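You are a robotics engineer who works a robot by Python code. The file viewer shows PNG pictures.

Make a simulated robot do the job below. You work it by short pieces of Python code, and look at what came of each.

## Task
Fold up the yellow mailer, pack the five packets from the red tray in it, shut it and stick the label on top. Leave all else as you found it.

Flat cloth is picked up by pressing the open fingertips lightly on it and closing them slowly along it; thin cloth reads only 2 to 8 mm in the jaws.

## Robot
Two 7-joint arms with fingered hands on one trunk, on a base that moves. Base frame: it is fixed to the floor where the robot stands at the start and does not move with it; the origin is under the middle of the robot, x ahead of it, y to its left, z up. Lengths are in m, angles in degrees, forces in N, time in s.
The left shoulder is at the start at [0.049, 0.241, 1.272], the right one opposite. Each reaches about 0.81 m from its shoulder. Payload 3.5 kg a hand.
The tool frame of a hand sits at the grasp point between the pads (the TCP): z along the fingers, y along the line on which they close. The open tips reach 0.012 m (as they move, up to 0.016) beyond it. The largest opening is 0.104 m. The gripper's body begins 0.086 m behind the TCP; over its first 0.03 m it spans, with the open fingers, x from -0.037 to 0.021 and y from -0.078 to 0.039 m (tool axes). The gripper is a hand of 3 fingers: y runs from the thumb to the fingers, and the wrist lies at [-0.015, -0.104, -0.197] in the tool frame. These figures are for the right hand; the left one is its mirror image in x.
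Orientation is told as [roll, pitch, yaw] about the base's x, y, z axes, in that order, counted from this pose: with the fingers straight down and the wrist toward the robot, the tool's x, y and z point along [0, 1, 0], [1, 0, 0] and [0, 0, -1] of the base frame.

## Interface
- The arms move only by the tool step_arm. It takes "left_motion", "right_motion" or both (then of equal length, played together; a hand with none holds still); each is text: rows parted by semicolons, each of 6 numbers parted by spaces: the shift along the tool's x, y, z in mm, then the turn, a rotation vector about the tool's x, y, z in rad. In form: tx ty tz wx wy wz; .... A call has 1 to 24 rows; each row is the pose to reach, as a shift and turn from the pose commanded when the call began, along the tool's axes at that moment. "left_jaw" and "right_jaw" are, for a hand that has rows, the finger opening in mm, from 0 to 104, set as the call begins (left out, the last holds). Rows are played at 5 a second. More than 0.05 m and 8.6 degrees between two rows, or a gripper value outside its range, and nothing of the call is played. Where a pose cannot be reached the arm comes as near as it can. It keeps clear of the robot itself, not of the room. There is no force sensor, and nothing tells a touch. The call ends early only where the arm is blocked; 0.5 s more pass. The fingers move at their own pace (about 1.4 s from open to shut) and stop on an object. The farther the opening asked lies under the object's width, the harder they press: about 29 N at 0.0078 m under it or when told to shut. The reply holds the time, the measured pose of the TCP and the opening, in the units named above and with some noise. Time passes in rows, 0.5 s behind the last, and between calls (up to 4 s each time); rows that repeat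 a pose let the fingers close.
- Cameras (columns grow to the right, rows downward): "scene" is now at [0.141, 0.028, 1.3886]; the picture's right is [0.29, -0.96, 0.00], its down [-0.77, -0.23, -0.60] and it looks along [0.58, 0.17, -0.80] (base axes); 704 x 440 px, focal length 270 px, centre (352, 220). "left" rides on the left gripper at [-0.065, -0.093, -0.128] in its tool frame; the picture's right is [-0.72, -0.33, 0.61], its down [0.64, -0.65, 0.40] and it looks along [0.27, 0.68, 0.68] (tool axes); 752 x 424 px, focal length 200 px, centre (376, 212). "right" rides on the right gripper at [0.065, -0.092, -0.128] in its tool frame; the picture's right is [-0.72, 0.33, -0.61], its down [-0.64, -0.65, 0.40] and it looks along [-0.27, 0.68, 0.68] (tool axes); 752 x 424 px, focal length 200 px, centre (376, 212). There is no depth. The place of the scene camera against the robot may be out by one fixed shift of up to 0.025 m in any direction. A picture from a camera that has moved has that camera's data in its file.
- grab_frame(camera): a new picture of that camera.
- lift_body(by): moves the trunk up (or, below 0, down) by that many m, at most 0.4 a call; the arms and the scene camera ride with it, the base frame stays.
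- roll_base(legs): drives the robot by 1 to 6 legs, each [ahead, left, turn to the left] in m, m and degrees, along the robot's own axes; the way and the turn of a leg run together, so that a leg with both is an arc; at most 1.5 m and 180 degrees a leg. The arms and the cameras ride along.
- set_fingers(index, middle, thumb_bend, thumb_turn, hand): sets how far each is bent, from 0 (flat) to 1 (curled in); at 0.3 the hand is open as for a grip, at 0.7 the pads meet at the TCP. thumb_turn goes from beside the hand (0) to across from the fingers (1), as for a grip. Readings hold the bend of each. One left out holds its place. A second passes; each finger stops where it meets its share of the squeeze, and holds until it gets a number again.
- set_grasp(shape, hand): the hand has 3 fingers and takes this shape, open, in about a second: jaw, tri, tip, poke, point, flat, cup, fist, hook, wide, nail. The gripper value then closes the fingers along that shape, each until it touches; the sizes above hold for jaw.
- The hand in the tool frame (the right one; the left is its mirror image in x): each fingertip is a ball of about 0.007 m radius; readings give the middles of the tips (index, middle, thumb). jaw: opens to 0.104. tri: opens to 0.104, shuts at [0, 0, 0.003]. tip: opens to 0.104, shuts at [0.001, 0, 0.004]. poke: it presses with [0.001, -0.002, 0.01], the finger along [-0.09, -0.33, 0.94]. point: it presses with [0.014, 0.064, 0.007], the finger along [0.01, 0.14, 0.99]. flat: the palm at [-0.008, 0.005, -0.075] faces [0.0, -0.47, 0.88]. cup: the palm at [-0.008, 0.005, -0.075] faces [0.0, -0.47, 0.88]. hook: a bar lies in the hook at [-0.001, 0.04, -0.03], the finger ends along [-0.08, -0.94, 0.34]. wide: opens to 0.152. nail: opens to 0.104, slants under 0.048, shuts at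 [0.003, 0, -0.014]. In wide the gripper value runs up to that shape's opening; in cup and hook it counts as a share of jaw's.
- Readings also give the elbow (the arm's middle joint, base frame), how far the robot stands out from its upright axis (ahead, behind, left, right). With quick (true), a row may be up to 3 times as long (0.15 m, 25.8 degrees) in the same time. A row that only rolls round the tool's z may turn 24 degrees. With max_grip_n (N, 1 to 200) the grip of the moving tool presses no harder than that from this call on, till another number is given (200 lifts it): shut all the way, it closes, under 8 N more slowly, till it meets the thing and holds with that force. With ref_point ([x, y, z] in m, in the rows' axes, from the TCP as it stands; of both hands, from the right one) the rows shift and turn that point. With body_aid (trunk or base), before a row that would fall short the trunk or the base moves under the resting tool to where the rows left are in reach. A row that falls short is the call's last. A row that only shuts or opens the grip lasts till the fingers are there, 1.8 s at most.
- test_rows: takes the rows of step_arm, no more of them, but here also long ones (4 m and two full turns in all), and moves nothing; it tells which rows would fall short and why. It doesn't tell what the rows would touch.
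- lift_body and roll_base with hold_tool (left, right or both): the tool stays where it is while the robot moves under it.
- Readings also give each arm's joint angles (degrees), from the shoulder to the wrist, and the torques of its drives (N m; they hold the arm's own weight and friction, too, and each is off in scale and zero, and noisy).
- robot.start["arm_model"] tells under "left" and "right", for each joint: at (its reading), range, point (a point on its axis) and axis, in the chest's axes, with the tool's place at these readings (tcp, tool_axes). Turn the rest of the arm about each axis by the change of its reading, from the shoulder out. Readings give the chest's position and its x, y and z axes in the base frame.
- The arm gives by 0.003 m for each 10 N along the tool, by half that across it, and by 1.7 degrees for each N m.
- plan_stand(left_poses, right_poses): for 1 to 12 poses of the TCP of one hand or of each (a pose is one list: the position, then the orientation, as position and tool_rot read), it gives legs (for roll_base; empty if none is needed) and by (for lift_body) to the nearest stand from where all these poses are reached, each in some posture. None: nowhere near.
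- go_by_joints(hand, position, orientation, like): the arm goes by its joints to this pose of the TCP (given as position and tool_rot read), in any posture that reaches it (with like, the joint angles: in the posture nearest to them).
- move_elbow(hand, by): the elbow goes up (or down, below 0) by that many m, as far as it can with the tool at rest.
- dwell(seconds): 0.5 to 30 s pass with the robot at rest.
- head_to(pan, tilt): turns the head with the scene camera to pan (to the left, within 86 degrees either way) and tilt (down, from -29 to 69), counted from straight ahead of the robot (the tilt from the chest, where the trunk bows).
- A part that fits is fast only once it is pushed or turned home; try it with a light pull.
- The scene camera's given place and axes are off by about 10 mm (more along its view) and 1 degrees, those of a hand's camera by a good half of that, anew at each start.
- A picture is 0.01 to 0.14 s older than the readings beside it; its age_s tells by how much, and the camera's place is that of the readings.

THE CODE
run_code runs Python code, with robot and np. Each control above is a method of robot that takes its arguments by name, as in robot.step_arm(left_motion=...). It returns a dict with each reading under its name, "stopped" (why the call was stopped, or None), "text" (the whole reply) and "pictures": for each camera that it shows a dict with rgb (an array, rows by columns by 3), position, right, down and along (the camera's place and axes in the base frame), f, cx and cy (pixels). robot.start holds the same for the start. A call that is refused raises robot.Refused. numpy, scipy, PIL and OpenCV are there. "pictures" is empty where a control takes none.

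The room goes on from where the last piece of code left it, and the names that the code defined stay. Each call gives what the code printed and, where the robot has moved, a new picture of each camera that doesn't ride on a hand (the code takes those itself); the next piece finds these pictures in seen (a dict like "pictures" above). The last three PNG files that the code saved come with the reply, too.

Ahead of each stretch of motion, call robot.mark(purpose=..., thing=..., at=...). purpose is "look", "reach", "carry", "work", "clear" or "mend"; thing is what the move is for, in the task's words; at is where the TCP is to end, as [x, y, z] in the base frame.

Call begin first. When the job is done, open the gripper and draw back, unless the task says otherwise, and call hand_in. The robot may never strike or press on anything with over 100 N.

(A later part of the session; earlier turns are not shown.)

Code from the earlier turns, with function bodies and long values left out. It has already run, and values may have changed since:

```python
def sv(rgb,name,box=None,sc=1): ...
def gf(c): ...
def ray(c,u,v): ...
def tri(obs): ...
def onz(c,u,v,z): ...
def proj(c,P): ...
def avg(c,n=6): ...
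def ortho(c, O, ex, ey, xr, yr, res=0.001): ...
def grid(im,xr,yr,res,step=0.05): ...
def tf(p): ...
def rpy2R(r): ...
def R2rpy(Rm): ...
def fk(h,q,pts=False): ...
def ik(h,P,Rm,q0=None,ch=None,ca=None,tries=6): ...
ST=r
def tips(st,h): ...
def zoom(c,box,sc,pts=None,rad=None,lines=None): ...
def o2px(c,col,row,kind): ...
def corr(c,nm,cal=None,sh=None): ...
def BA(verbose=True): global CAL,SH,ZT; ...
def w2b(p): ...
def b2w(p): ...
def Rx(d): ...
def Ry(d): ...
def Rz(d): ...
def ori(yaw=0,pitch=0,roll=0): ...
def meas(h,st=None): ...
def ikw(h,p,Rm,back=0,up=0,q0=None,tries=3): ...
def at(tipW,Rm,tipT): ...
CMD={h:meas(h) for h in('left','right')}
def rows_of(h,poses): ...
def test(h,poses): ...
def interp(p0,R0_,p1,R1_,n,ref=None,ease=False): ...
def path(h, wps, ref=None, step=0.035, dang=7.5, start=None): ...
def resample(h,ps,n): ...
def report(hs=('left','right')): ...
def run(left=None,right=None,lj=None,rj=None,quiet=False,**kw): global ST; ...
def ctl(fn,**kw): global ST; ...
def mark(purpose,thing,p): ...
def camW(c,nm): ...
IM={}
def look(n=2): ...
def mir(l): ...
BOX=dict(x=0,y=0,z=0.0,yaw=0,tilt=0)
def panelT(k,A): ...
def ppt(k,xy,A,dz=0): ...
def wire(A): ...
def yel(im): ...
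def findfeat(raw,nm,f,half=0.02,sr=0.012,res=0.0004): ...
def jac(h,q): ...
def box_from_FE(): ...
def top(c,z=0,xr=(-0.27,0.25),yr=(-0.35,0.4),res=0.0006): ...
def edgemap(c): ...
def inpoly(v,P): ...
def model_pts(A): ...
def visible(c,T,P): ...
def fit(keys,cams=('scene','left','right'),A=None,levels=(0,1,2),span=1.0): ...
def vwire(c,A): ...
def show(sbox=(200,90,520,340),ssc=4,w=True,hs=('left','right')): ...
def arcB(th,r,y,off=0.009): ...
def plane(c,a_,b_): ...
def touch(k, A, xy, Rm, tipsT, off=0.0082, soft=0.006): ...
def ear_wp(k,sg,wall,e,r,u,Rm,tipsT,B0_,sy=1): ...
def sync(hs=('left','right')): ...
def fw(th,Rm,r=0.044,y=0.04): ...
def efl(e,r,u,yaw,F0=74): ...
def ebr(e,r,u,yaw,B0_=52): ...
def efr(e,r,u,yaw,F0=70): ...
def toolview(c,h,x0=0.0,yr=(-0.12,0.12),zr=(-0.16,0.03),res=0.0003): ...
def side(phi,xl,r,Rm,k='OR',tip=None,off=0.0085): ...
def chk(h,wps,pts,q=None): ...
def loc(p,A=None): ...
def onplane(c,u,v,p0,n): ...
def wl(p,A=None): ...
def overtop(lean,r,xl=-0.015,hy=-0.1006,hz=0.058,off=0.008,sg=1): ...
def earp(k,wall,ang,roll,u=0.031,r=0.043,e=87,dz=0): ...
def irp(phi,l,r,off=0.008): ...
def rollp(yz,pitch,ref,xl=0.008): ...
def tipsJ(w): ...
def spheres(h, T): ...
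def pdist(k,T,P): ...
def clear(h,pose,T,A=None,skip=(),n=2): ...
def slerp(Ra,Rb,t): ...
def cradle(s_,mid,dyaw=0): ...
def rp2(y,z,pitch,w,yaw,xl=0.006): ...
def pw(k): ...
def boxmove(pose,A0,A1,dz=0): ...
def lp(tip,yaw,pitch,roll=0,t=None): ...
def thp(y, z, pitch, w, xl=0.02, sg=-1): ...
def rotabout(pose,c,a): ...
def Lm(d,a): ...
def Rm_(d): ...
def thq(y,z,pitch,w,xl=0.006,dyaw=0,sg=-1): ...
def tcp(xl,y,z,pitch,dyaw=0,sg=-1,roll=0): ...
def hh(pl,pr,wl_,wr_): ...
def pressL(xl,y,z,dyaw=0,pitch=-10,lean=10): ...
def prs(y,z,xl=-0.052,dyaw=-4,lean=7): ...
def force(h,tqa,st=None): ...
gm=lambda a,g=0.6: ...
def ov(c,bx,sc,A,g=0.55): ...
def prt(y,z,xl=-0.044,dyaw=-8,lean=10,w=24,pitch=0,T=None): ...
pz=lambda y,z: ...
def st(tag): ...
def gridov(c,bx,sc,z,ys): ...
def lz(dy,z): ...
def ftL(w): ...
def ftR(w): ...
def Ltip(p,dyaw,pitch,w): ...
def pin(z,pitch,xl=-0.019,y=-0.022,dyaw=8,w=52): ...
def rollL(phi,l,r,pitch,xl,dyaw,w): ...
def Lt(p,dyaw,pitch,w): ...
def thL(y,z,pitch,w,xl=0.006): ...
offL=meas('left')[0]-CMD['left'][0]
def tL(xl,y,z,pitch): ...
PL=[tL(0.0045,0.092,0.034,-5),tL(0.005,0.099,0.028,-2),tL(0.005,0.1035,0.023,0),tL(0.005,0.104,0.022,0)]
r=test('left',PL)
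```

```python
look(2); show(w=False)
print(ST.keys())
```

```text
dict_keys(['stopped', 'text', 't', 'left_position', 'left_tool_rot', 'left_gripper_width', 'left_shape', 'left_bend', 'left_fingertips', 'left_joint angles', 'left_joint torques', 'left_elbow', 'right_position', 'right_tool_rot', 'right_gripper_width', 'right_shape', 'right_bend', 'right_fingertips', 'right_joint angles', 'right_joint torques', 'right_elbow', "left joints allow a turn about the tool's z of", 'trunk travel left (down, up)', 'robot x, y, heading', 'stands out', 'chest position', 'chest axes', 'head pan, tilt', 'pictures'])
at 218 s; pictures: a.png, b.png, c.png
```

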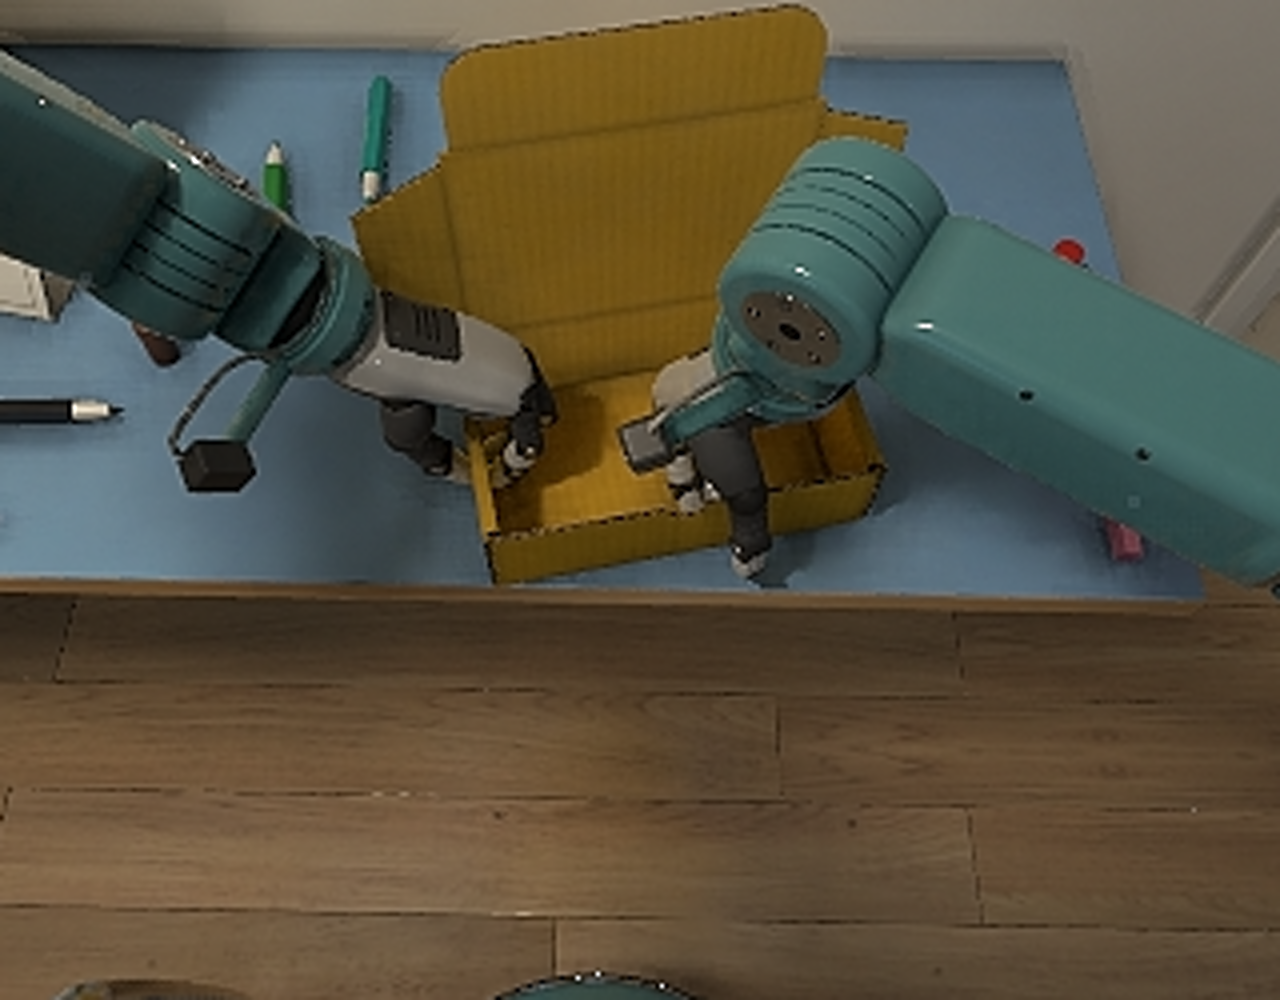

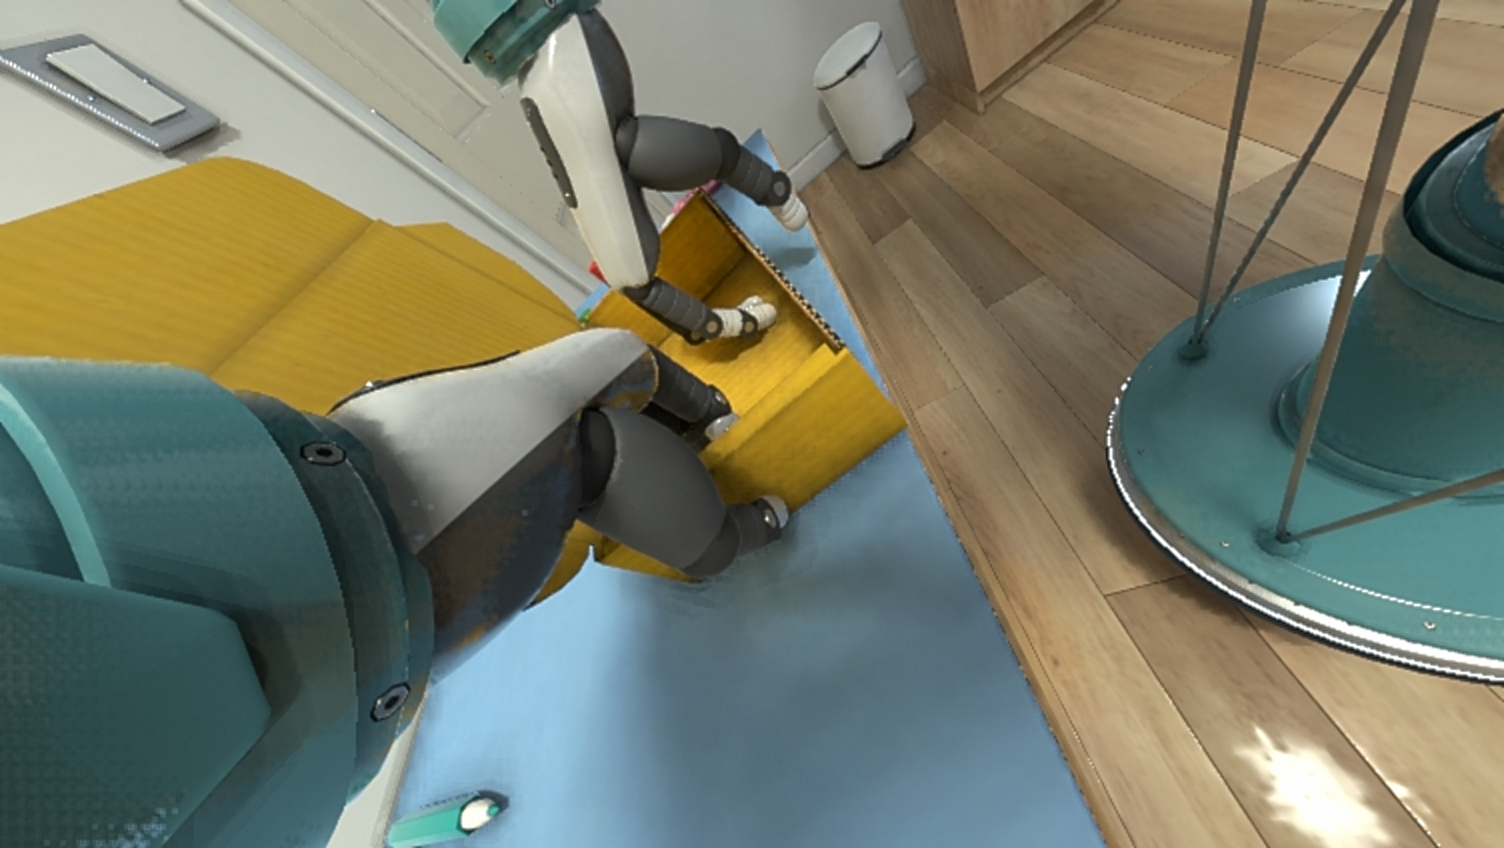

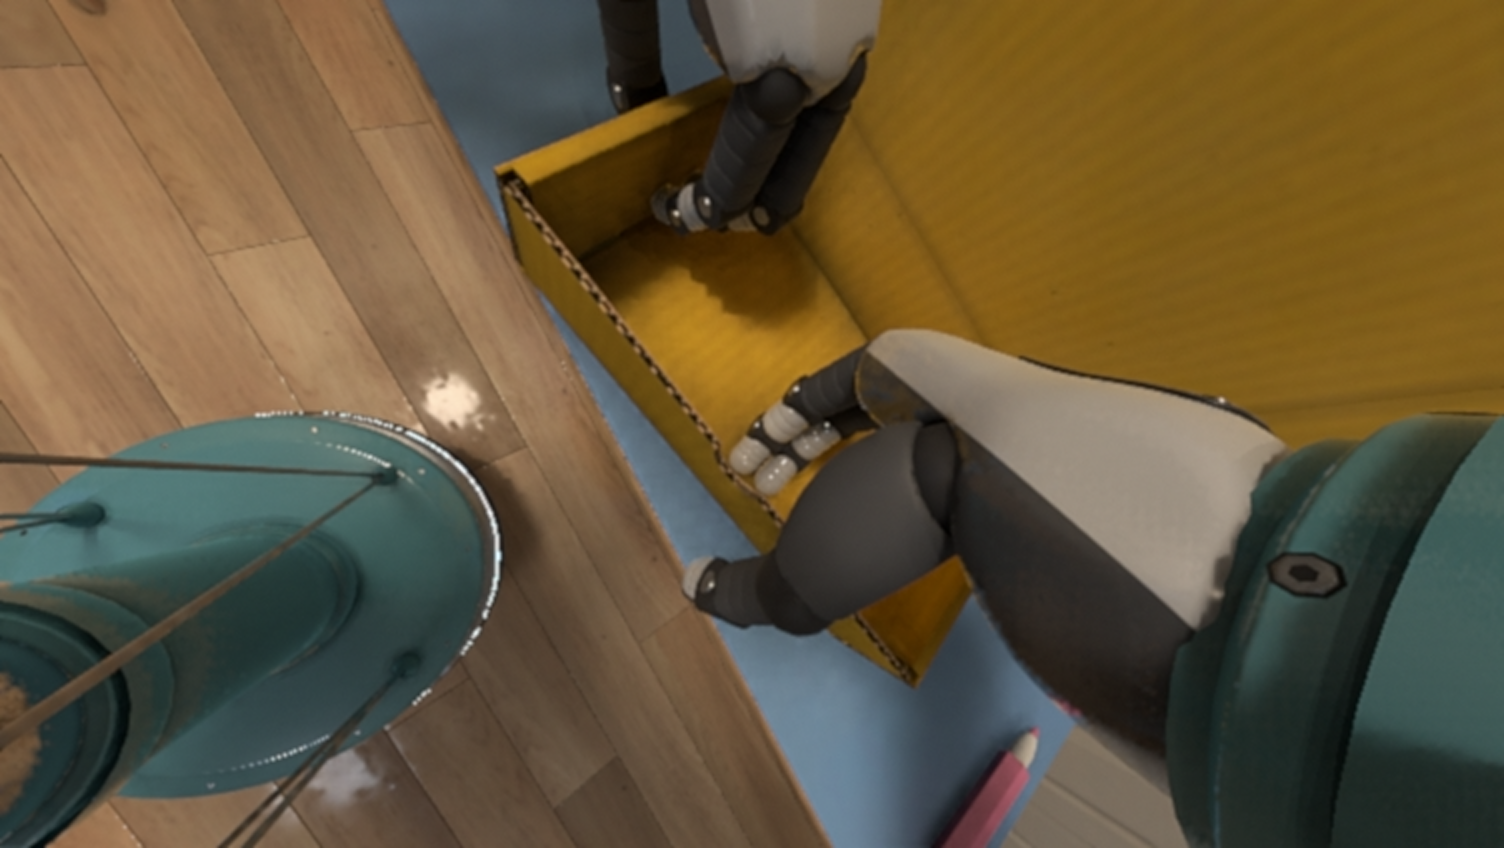

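```python
r=robot.grab_frame(camera='right'); print({k:v for k,v in r.items() if k not in('pictures','text')})
c=camW(avg('right',5),'right')
sv(gm(zoom(c,(235,25,415,165),7)),'a.png')
sv(gm(zoom(c,(235,25,415,165),7,lines=vwire(c,BOX))),'b.png')
c2=camW(avg('left',4),'left')
sv(zoom(c2,(290,130,470,300),6),'c.png')
```

```text
{'stopped': None, 'taken': ''}
at 218 s; pictures: a.png, b.png, c.png
```

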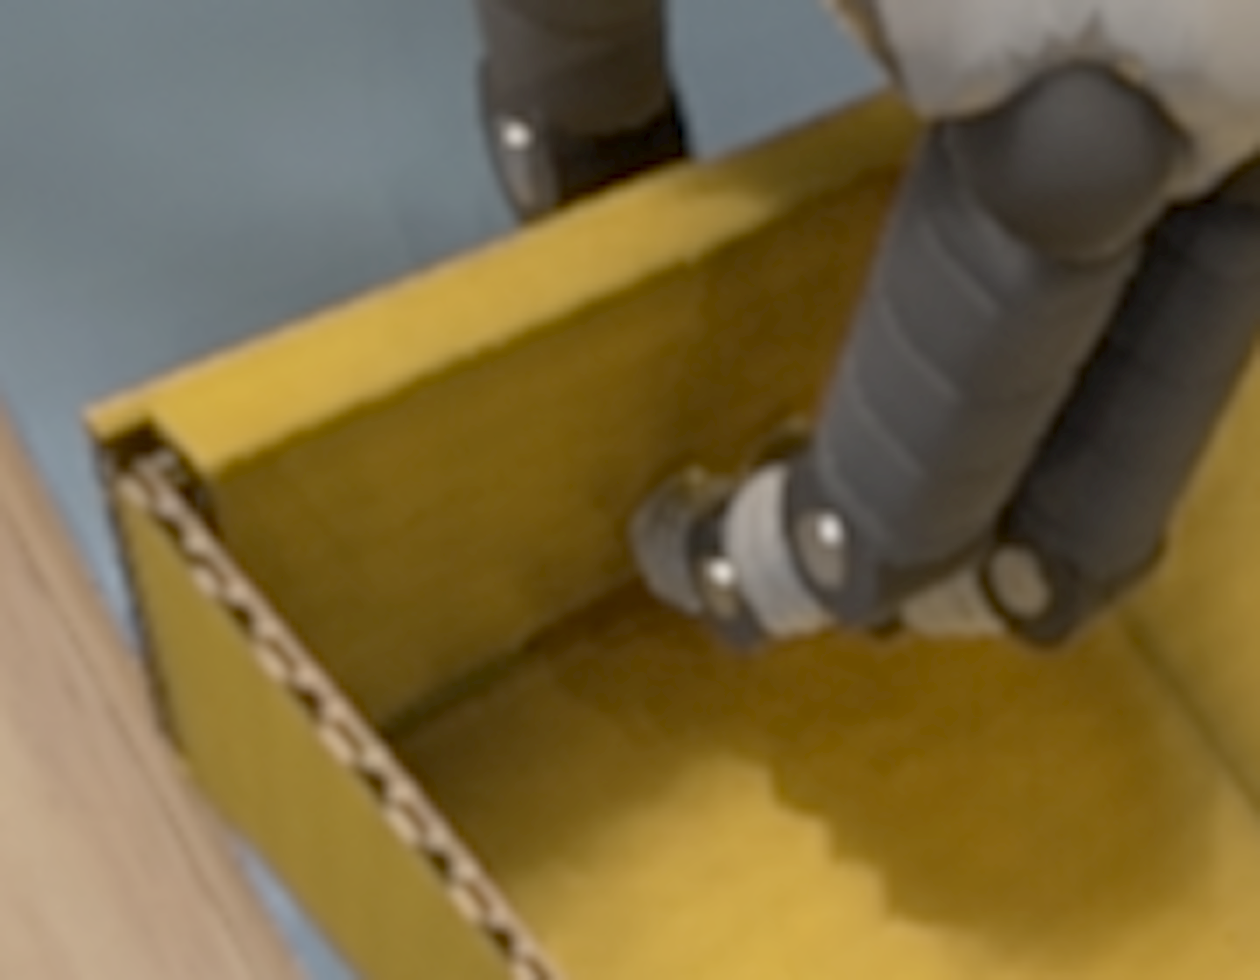

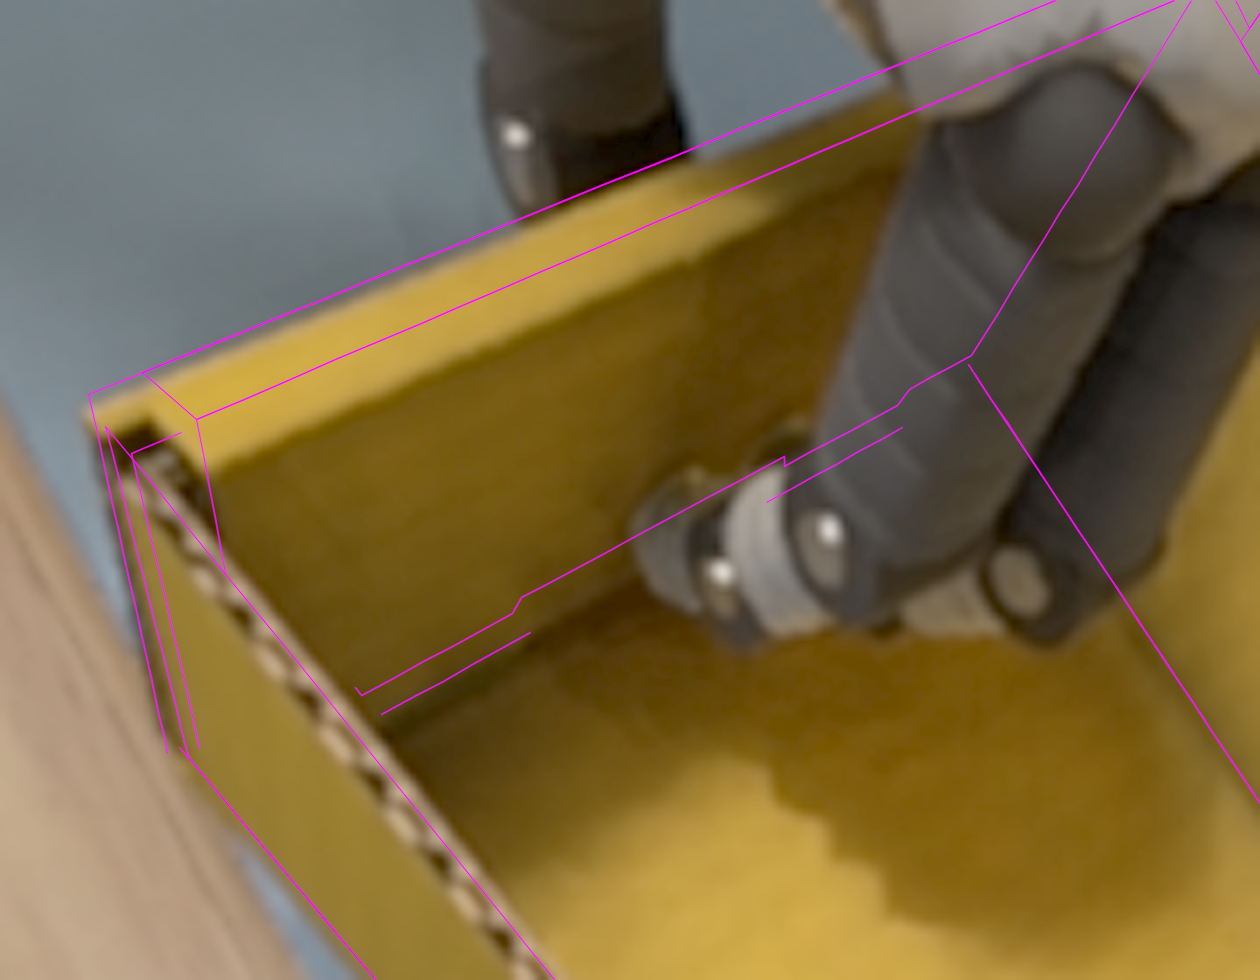

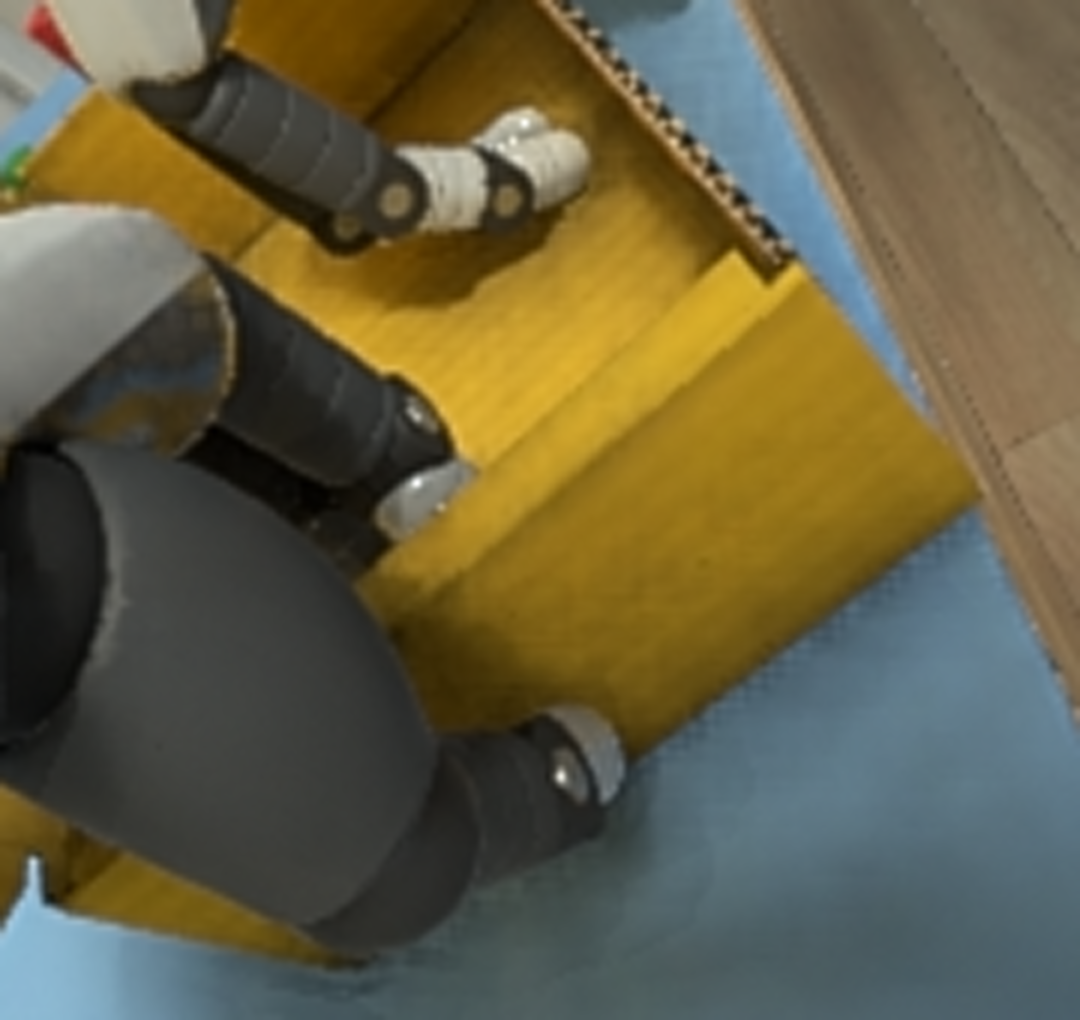

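```python
print(ST['right_fingertips'],ST['left_fingertips'])
def prtR(y,z,xl=-0.043,dyaw=8,lean=10,w=24,pitch=0,T=None,off=np.zeros(3)):
    Rm=Rz(BOX['yaw'])@Ry(-lean)@ori(90+dyaw,pitch);return (at(wl((xl,y,z)),Rm,(0,-(w/2000+0.0075),0.003) if T is None else T)-off,Rm)
BOX['SL']=80;BOX['IL']=100
pL=meas('left')
for dy in (8,0,-8):
  for lean in (10,15):
    P=prtR(0.100,0.068,dyaw=dy,lean=lean)
    e,q=ikw('right',*P)
    print(dy,lean,P[0].round(3),'hh',hh(pL,P,8,24),'ik',np.round(e,4),np.round(q),clear('right',P,tipsJ(24),n=3))
print([ (j['range']) for j in robot.start['arm_model']['right']['joints']] if 'joints' in robot.start['arm_model']['right'] else robot.start['arm_model']['right'])
# ridge from both cameras
for (u,v) in [(215,472),(450,370),(690,262),(880,170)]:
    for z in (0.058,0.060,0.062):
        print(z,loc(onz(c,235+u/7,25+v/7,z)).round(4),end=' ')
    print()
for (u,v) in [(735,252),(600,378),(470,490),(365,580)]:
    for z in (0.058,0.060,0.062):
        print(z,loc(onz(c2,290+u/6,130+v/6,z)).round(4),end=' ')
    print()
```

```text
[[0.0059, 0.0275, 0.0046], [-0.01, 0.0283, 0.0046], [0.0005, -0.0289, 0.0027]] [[-0.0061, 0.0185, 0.0029], [0.011, 0.0197, 0.0027], [0.0002, -0.0131, 0.001]]
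8 10 [-0.124  0.084  0.07 ] hh (15.9, 'thumb', 'mid') ik 0.011 [ 54.  11. -73.  84.  70. -61. -52.] [(-1.0, 'thumb', 'IL'), (-1.0, 'thumb', 'SL'), (2.8, 'thumb', 'OL')]
8 15 [-0.124  0.084  0.07 ] hh (15.8, 'thumb', 'mid') ik 0.0016 [ 52.  13. -73.  89.  64. -59. -50.] [(-1.0, 'thumb', 'IL'), (-1.0, 'thumb', 'SL'), (2.8, 'thumb', 'OL')]
0 10 [-0.121  0.085  0.071] hh (10.2, 'thumb', 'mid') ik 0.0067 [ 51.  12. -72.  87.  64. -58. -43.] [(-1.0, 'thumb', 'IL'), (-1.0, 'thumb', 'SL'), (2.8, 'thumb', 'OL')]
0 15 [-0.122  0.085  0.071] hh (10.2, 'thumb', 'mid') ik 0.0047 [ 53.  15. -76.  92.  59. -53. -39.] [(-1.0, 'thumb', 'IL'), (-1.0, 'thumb', 'SL'), (2.8, 'thumb', 'OL')]
-8 10 [-0.119  0.085  0.071] hh (4.6, 'thumb', 'mid') ik 0.0047 [ 51.  14. -73.  90.  58. -55. -31.] [(-1.0, 'thumb', 'IL'), (-1.0, 'thumb', 'SL'), (2.8, 'thumb', 'OL')]
-8 15 [-0.119  0.085  0.072] hh (4.6, 'thumb', 'mid') ik 0.0013 [ 51.  16. -76.  94.  52. -51. -28.] [(-1.0, 'thumb', 'IL'), (-1.0, 'thumb', 'SL'), (2.8, 'thumb', 'OL')]
{'at': [32.33, 16.13, -37.32, 120.03, 7.13, -102.73, 41.22], 'range': [[-66.0, 170.0], [-23.0, 147.0], [-147.0, 147.0], [2.0, 144.0], [-164.0, 164.0], [-115.0, 115.0], [-172.0, 172.0]], 'point': [[0.02, -0.1735, 0.0], [0.02, -0.2405, 0.0], [0.0665, -0.2657, -0.0734], [0.1968, -0.3076, -0.2367], [0.2564, -0.2488, -0.1948], [0.3327, -0.127, -0.0715], [0.3692, -0.127, -0.1127]], 'axis': [[0.0, -1.0, 0.0], [-0.845, 0.0, -0.5347], [0.5137, -0.2778, -0.8118], [0.3941, -0.764, 0.5109], [0.4028, 0.6432, 0.6512], [0.4936, -0.7517, 0.4373], [0.6631, 0.0, -0.7485]], 'slides': [False, False, False, False, False, False, False], 'tcp': [0.4524, -0.112, -0.2599], 'tool_axes': [[-0.0005, 1.0, -0.0004], [0.9969, 0.0005, 0.0791], [0.0791, -0.0004, -0.9969]]}
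0.058 [-0.0608  0.0993  0.058 ] 0.06 [-0.0615  0.0982  0.06  ] 0.062 [-0.0622  0.0971  0.062 ] 
0.058 [-0.0387  0.099   0.058 ] 0.06 [-0.0398  0.098   0.06  ] 0.062 [-0.0409  0.0969  0.062 ] 
0.058 [-0.0121  0.0991  0.058 ] 0.06 [-0.0136  0.098   0.06  ] 0.062 [-0.0152  0.0969  0.062 ] 
0.058 [0.013  0.0996 0.058 ] 0.06 [0.011  0.0985 0.06  ] 0.062 [0.0091 0.0974 0.062 ] 
0.058 [-0.0599  0.0999  0.058 ] 0.06 [-0.06    0.1021  0.06  ] 0.062 [-0.06    0.1043  0.062 ] 
0.058 [-0.0388  0.1007  0.058 ] 0.06 [-0.0393  0.1029  0.06  ] 0.062 [-0.0398  0.1051  0.062 ] 
0.058 [-0.0174  0.1003  0.058 ] 0.06 [-0.0184  0.1025  0.06  ] 0.062 [-0.0193  0.1046  0.062 ] 
0.058 [0.0012 0.0998 0.058 ] 0.06 [-0.0001  0.102   0.06  ] 0.062 [-0.0014  0.1042  0.062 ]
at 218 s; pictures: none, as the robot has not moved
```

```python
def plane_of(c,uvs):
    o,d1=ray(c,*uvs[0]);_,d2=ray(c,*uvs[-1]);n=np.cross(d1,d2);n/=np.linalg.norm(n);return o,n
def line_yz(pl1,pl2,xl):
    Rb=Rz(BOX['yaw']);o0=wl((0,0,0))
    A=[];b=[]
    for o,n in(pl1,pl2):
        nl=Rb.T@n;ol=Rb.T@(o-o0);A.append(nl[1:]);b.append(nl@ol-nl[0]*xl)
    return np.linalg.solve(A,b).round(4)
fr=lambda L:[(235+u/7,25+v/7) for u,v in L];fl=lambda L:[(290+u/6,130+v/6) for u,v in L]
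inn=(plane_of(c,fr([(215,472),(690,262)])),plane_of(c2,fl([(735,252),(470,490)])))
out=(plane_of(c,fr([(85,412),(890,92)])),plane_of(c2,fl([(805,268),(400,630)])))
for xl in(-0.06,-0.04,-0.01): print(xl,'inner',line_yz(*inn,xl),'outer',line_yz(*out,xl))
sv(gm(zoom(c,(240,75,290,115),24),0.7),'a.png')
sv(gm(zoom(c2,(395,155,440,195),24),0.9),'b.png')
z=zoom(c,(280,95,345,145),18).astype(float);z=(z-z.min())/(np.percentile(z,92)-z.min());sv((255*z.clip(0,1)**0.8).astype('uint8'),'c.png')
```

```text
-0.06 inner [0.0995 0.0576] outer [0.1076 0.0562]
-0.04 inner [0.0995 0.0574] outer [0.1076 0.0558]
-0.01 inner [0.0995 0.0572] outer [0.1077 0.0552]
at 218 s; pictures: a.png, b.png, c.png
```

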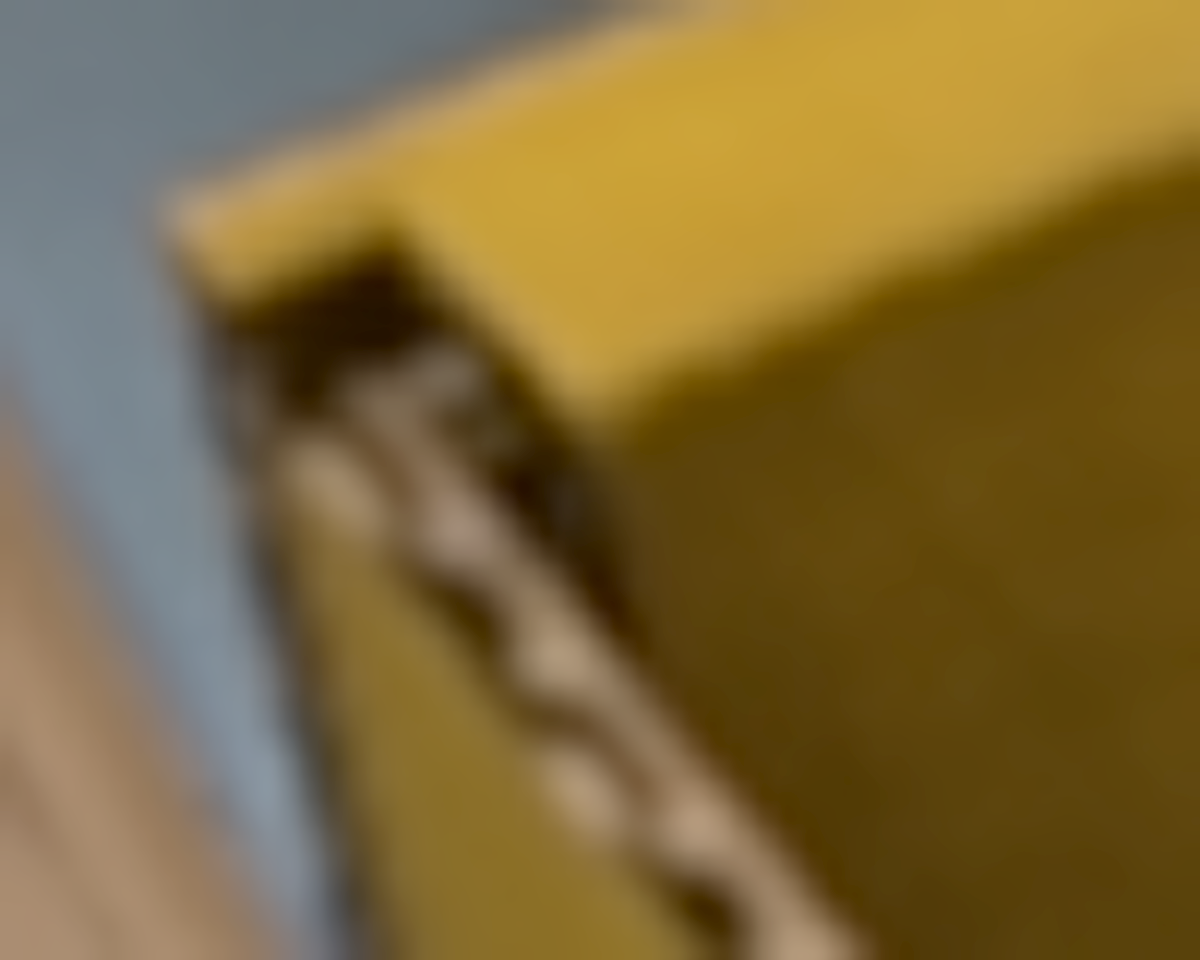

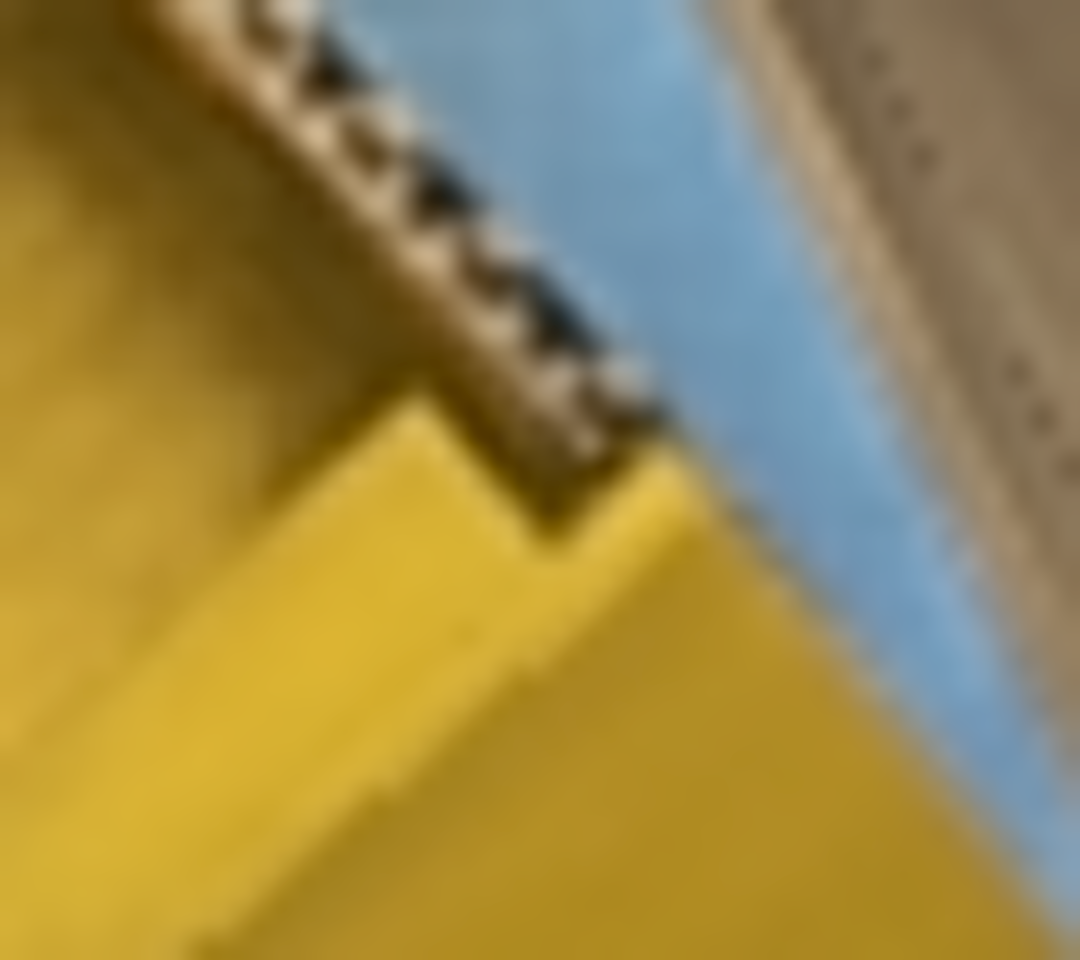

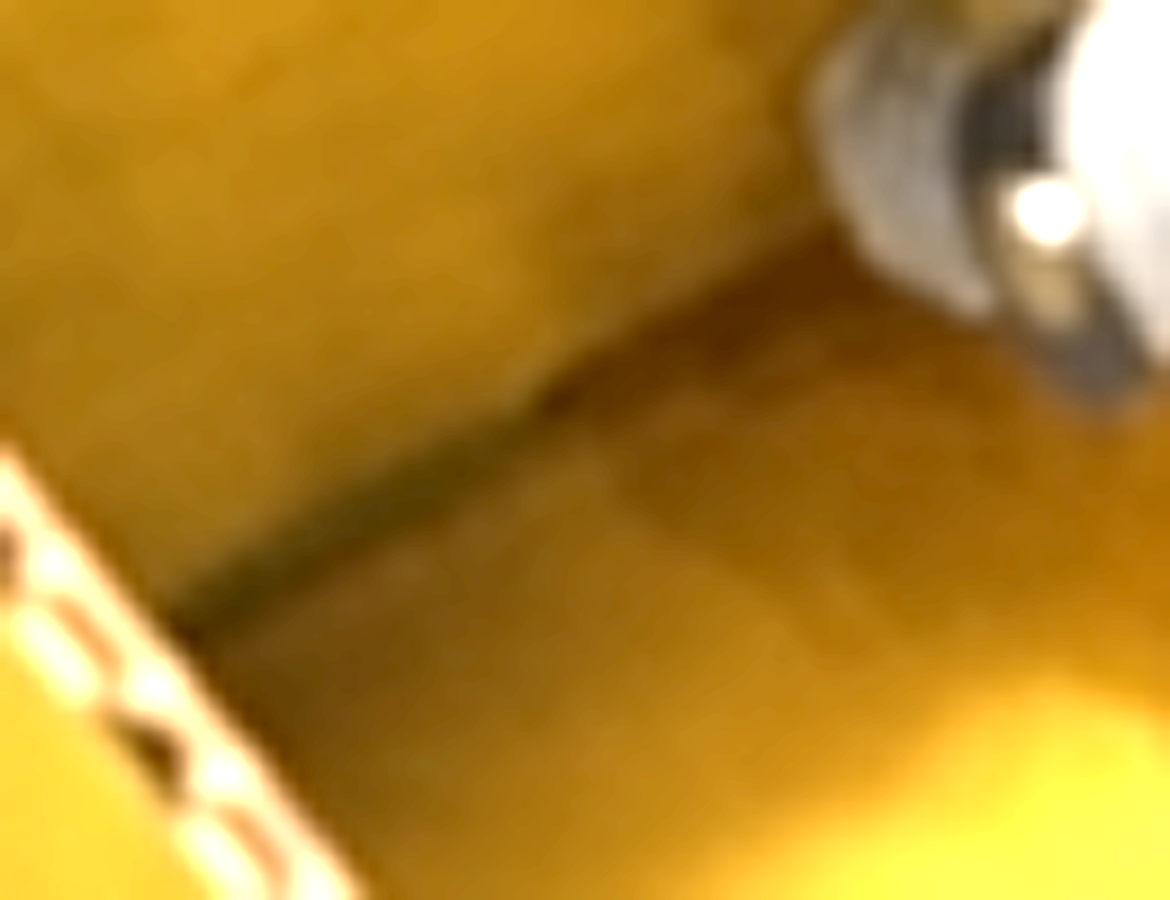

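```python
p0,R0=CMD['right']
P1=prtR(0.1005,0.076)
up1=(p0+np.array([0.001,0.004,0.035]),R0)
up2=(np.array([-0.120,-0.035,0.098]),slerp(R0,P1[1],0.2))
mid=(np.array([-0.130,0.045,0.098]),slerp(R0,P1[1],0.75))
pa=path('right',[up1,up2]);pb=path('right',[mid,(P1[0]+np.array([-0.002,-0.004,0.012]),P1[1]),(P1[0],P1[1],0.012)],start=up2)
for p in pa: print(p[0].round(3),clear('right',p,tipsJ(42),skip=('base',)),hh(pL,p,8,42))
for p in pb: print(p[0].round(3),clear('right',p,tipsJ(24)),hh(pL,p,8,24))
test('right',pa+pb)
```

```text
[-0.114 -0.059  0.034] [(11.5, 'idx', 'desk'), (12.0, 'idx', 'F')] (57.7, 'palm', 'palm')
[-0.114 -0.057  0.051] [(13.4, 'idx', 'F'), (29.0, 'idx', 'desk')] (56.4, 'palm', 'palm')
[-0.116 -0.05   0.067] [(13.0, 'idx', 'F'), (45.3, 'mid', 'desk')] (49.8, 'palm', 'idx')
[-0.118 -0.042  0.082] [(14.0, 'idx', 'F'), (61.7, 'mid', 'desk')] (43.4, 'palm', 'idx')
[-0.12  -0.035  0.098] [(24.2, 'idx', 'F'), (76.4, 'idx', 'IL')] (39.6, 'palm', 'idx')
[-0.121 -0.024  0.098] [(24.4, 'idx', 'F'), (69.1, 'idx', 'IL')] (32.6, 'palm', 'mid')
[-0.123 -0.012  0.098] [(24.9, 'idx', 'F'), (57.6, 'idx', 'IL')] (19.8, 'palm', 'mid')
[-0.124 -0.001  0.098] [(25.3, 'idx', 'F'), (46.9, 'idx', 'IL')] (10.6, 'palm', 'mid')
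[-0.126  0.011  0.098] [(25.7, 'idx', 'F'), (37.3, 'idx', 'IL')] (5.4, 'palm', 'mid')
[-0.127  0.022  0.098] [(26.0, 'idx', 'F'), (29.6, 'idx', 'IL')] (7.4, 'palm', 'mid')
[-0.129  0.034  0.098] [(24.7, 'idx', 'IL'), (24.7, 'idx', 'SL')] (7.6, 'palm', 'mid')
[-0.13   0.045  0.098] [(23.8, 'idx', 'IL'), (23.8, 'idx', 'SL')] (12.2, 'palm', 'mid')
[-0.129  0.054  0.096] [(23.5, 'idx', 'OL'), (23.5, 'idx', 'SL')] (12.3, 'palm', 'mid')
[-0.128  0.063  0.094] [(24.1, 'idx', 'OL'), (24.1, 'idx', 'SL')] (14.5, 'palm', 'mid')
[-0.127  0.071  0.092] [(23.6, 'thumb', 'IL'), (23.6, 'thumb', 'SL')] (16.3, 'thumb', 'mid')
[-0.126  0.08   0.09 ] [(19.2, 'thumb', 'IL'), (19.2, 'thumb', 'SL')] (15.0, 'cam', 'mid')
[-0.125  0.082  0.084] [(13.1, 'thumb', 'IL'), (13.1, 'thumb', 'SL')] (15.1, 'cam', 'mid')
[-0.124  0.084  0.078] [(7.0, 'thumb', 'IL'), (7.0, 'thumb', 'SL')] (15.4, 'thumb', 'mid')
every row is in reach
right fingertips at the last pose, as now bent (base frame): [[0.467, 0.14, 0.876], [0.48, 0.15, 0.879], [0.506, 0.099, 0.88]]
at 218 s; pictures: scene
```

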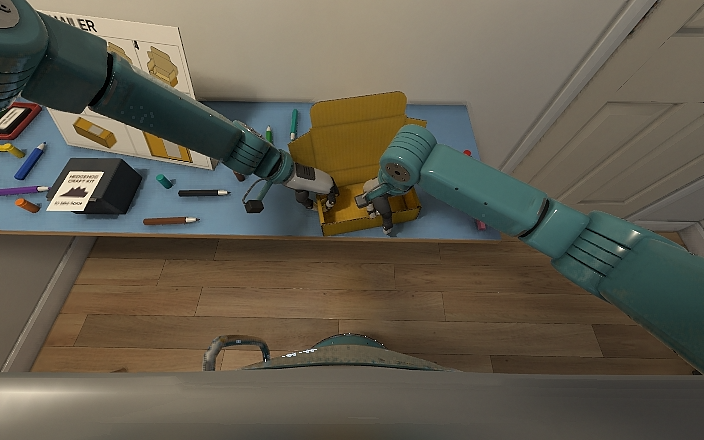

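```python
up2=(np.array([-0.128,-0.040,0.098]),slerp(R0,P1[1],0.2))
mid=(np.array([-0.150,0.035,0.096]),slerp(R0,P1[1],0.72))
pa=path('right',[up1,up2]);pb=path('right',[mid,(P1[0]+np.array([-0.005,-0.004,0.012]),P1[1]),(P1[0],P1[1],0.012)],start=up2)
print(min(hh(pL,p,8,42) for p in pa),min(hh(pL,p,8,24) for p in pb),min(clear('right',p,tipsJ(42),skip=('base',))[0] for p in pa))
mark('reach','top of the left wall of the mailer',P1[0])
run(right=pa,quiet=True) and run(right=pb,rj=24)
report(['left'])
tqR=np.array(ST['right_joint torques'])
print('R thumb',loc(b2w(tips(ST,'right'))[2]).round(4),ST['right_fingertips'])
look(2);show(w=False)
```

```text
(46.7, 'palm', 'idx') (13.9, 'cam', 'mid') (9.2, 'idx', 'F')
t 223.6
right p [-0.1267  0.0857  0.0796] err mm [-2.6  1.4  1.1] deg [-0.2  0.  -0. ] w 0.023 bend [0.61, 0.61, 0.61, 1.0] 
   q [54.0, 11.1, -72.6, 85.5, 69.3, -62.0, -50.6] tq [11.91, -1.94, 4.05, 4.41, 0.22, 0.44, 0.13] 
   tips [[-0.1377, 0.102, 0.0738], [-0.1223, 0.1083, 0.0764], [-0.1193, 0.0672, 0.0769]]
left p [-0.0722  0.0797  0.0192] err mm [ 0.3 -0.6 -1.8] deg [-0.2  0.2 -0.1] w 0.0121 bend [0.69, 0.68, 0.66, 1.0] 
   q [94.7, 14.4, -147.6, 82.4, 27.1, 10.5, 61.3] tq [9.36, 0.29, 3.38, -1.78, 0.07, -0.12, 0.03] 
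   tips [[-0.0741, 0.0676, 0.016], [-0.0586, 0.0715, 0.016], [-0.0735, 0.0866, 0.018]]
R thumb [-0.0451  0.102   0.0769] [[0.0056, 0.0192, 0.0044], [-0.0112, 0.0198, 0.0046], [0.0, -0.0199, 0.0033]]
at 224 s; pictures: scene, a.png, b.png, c.png
```

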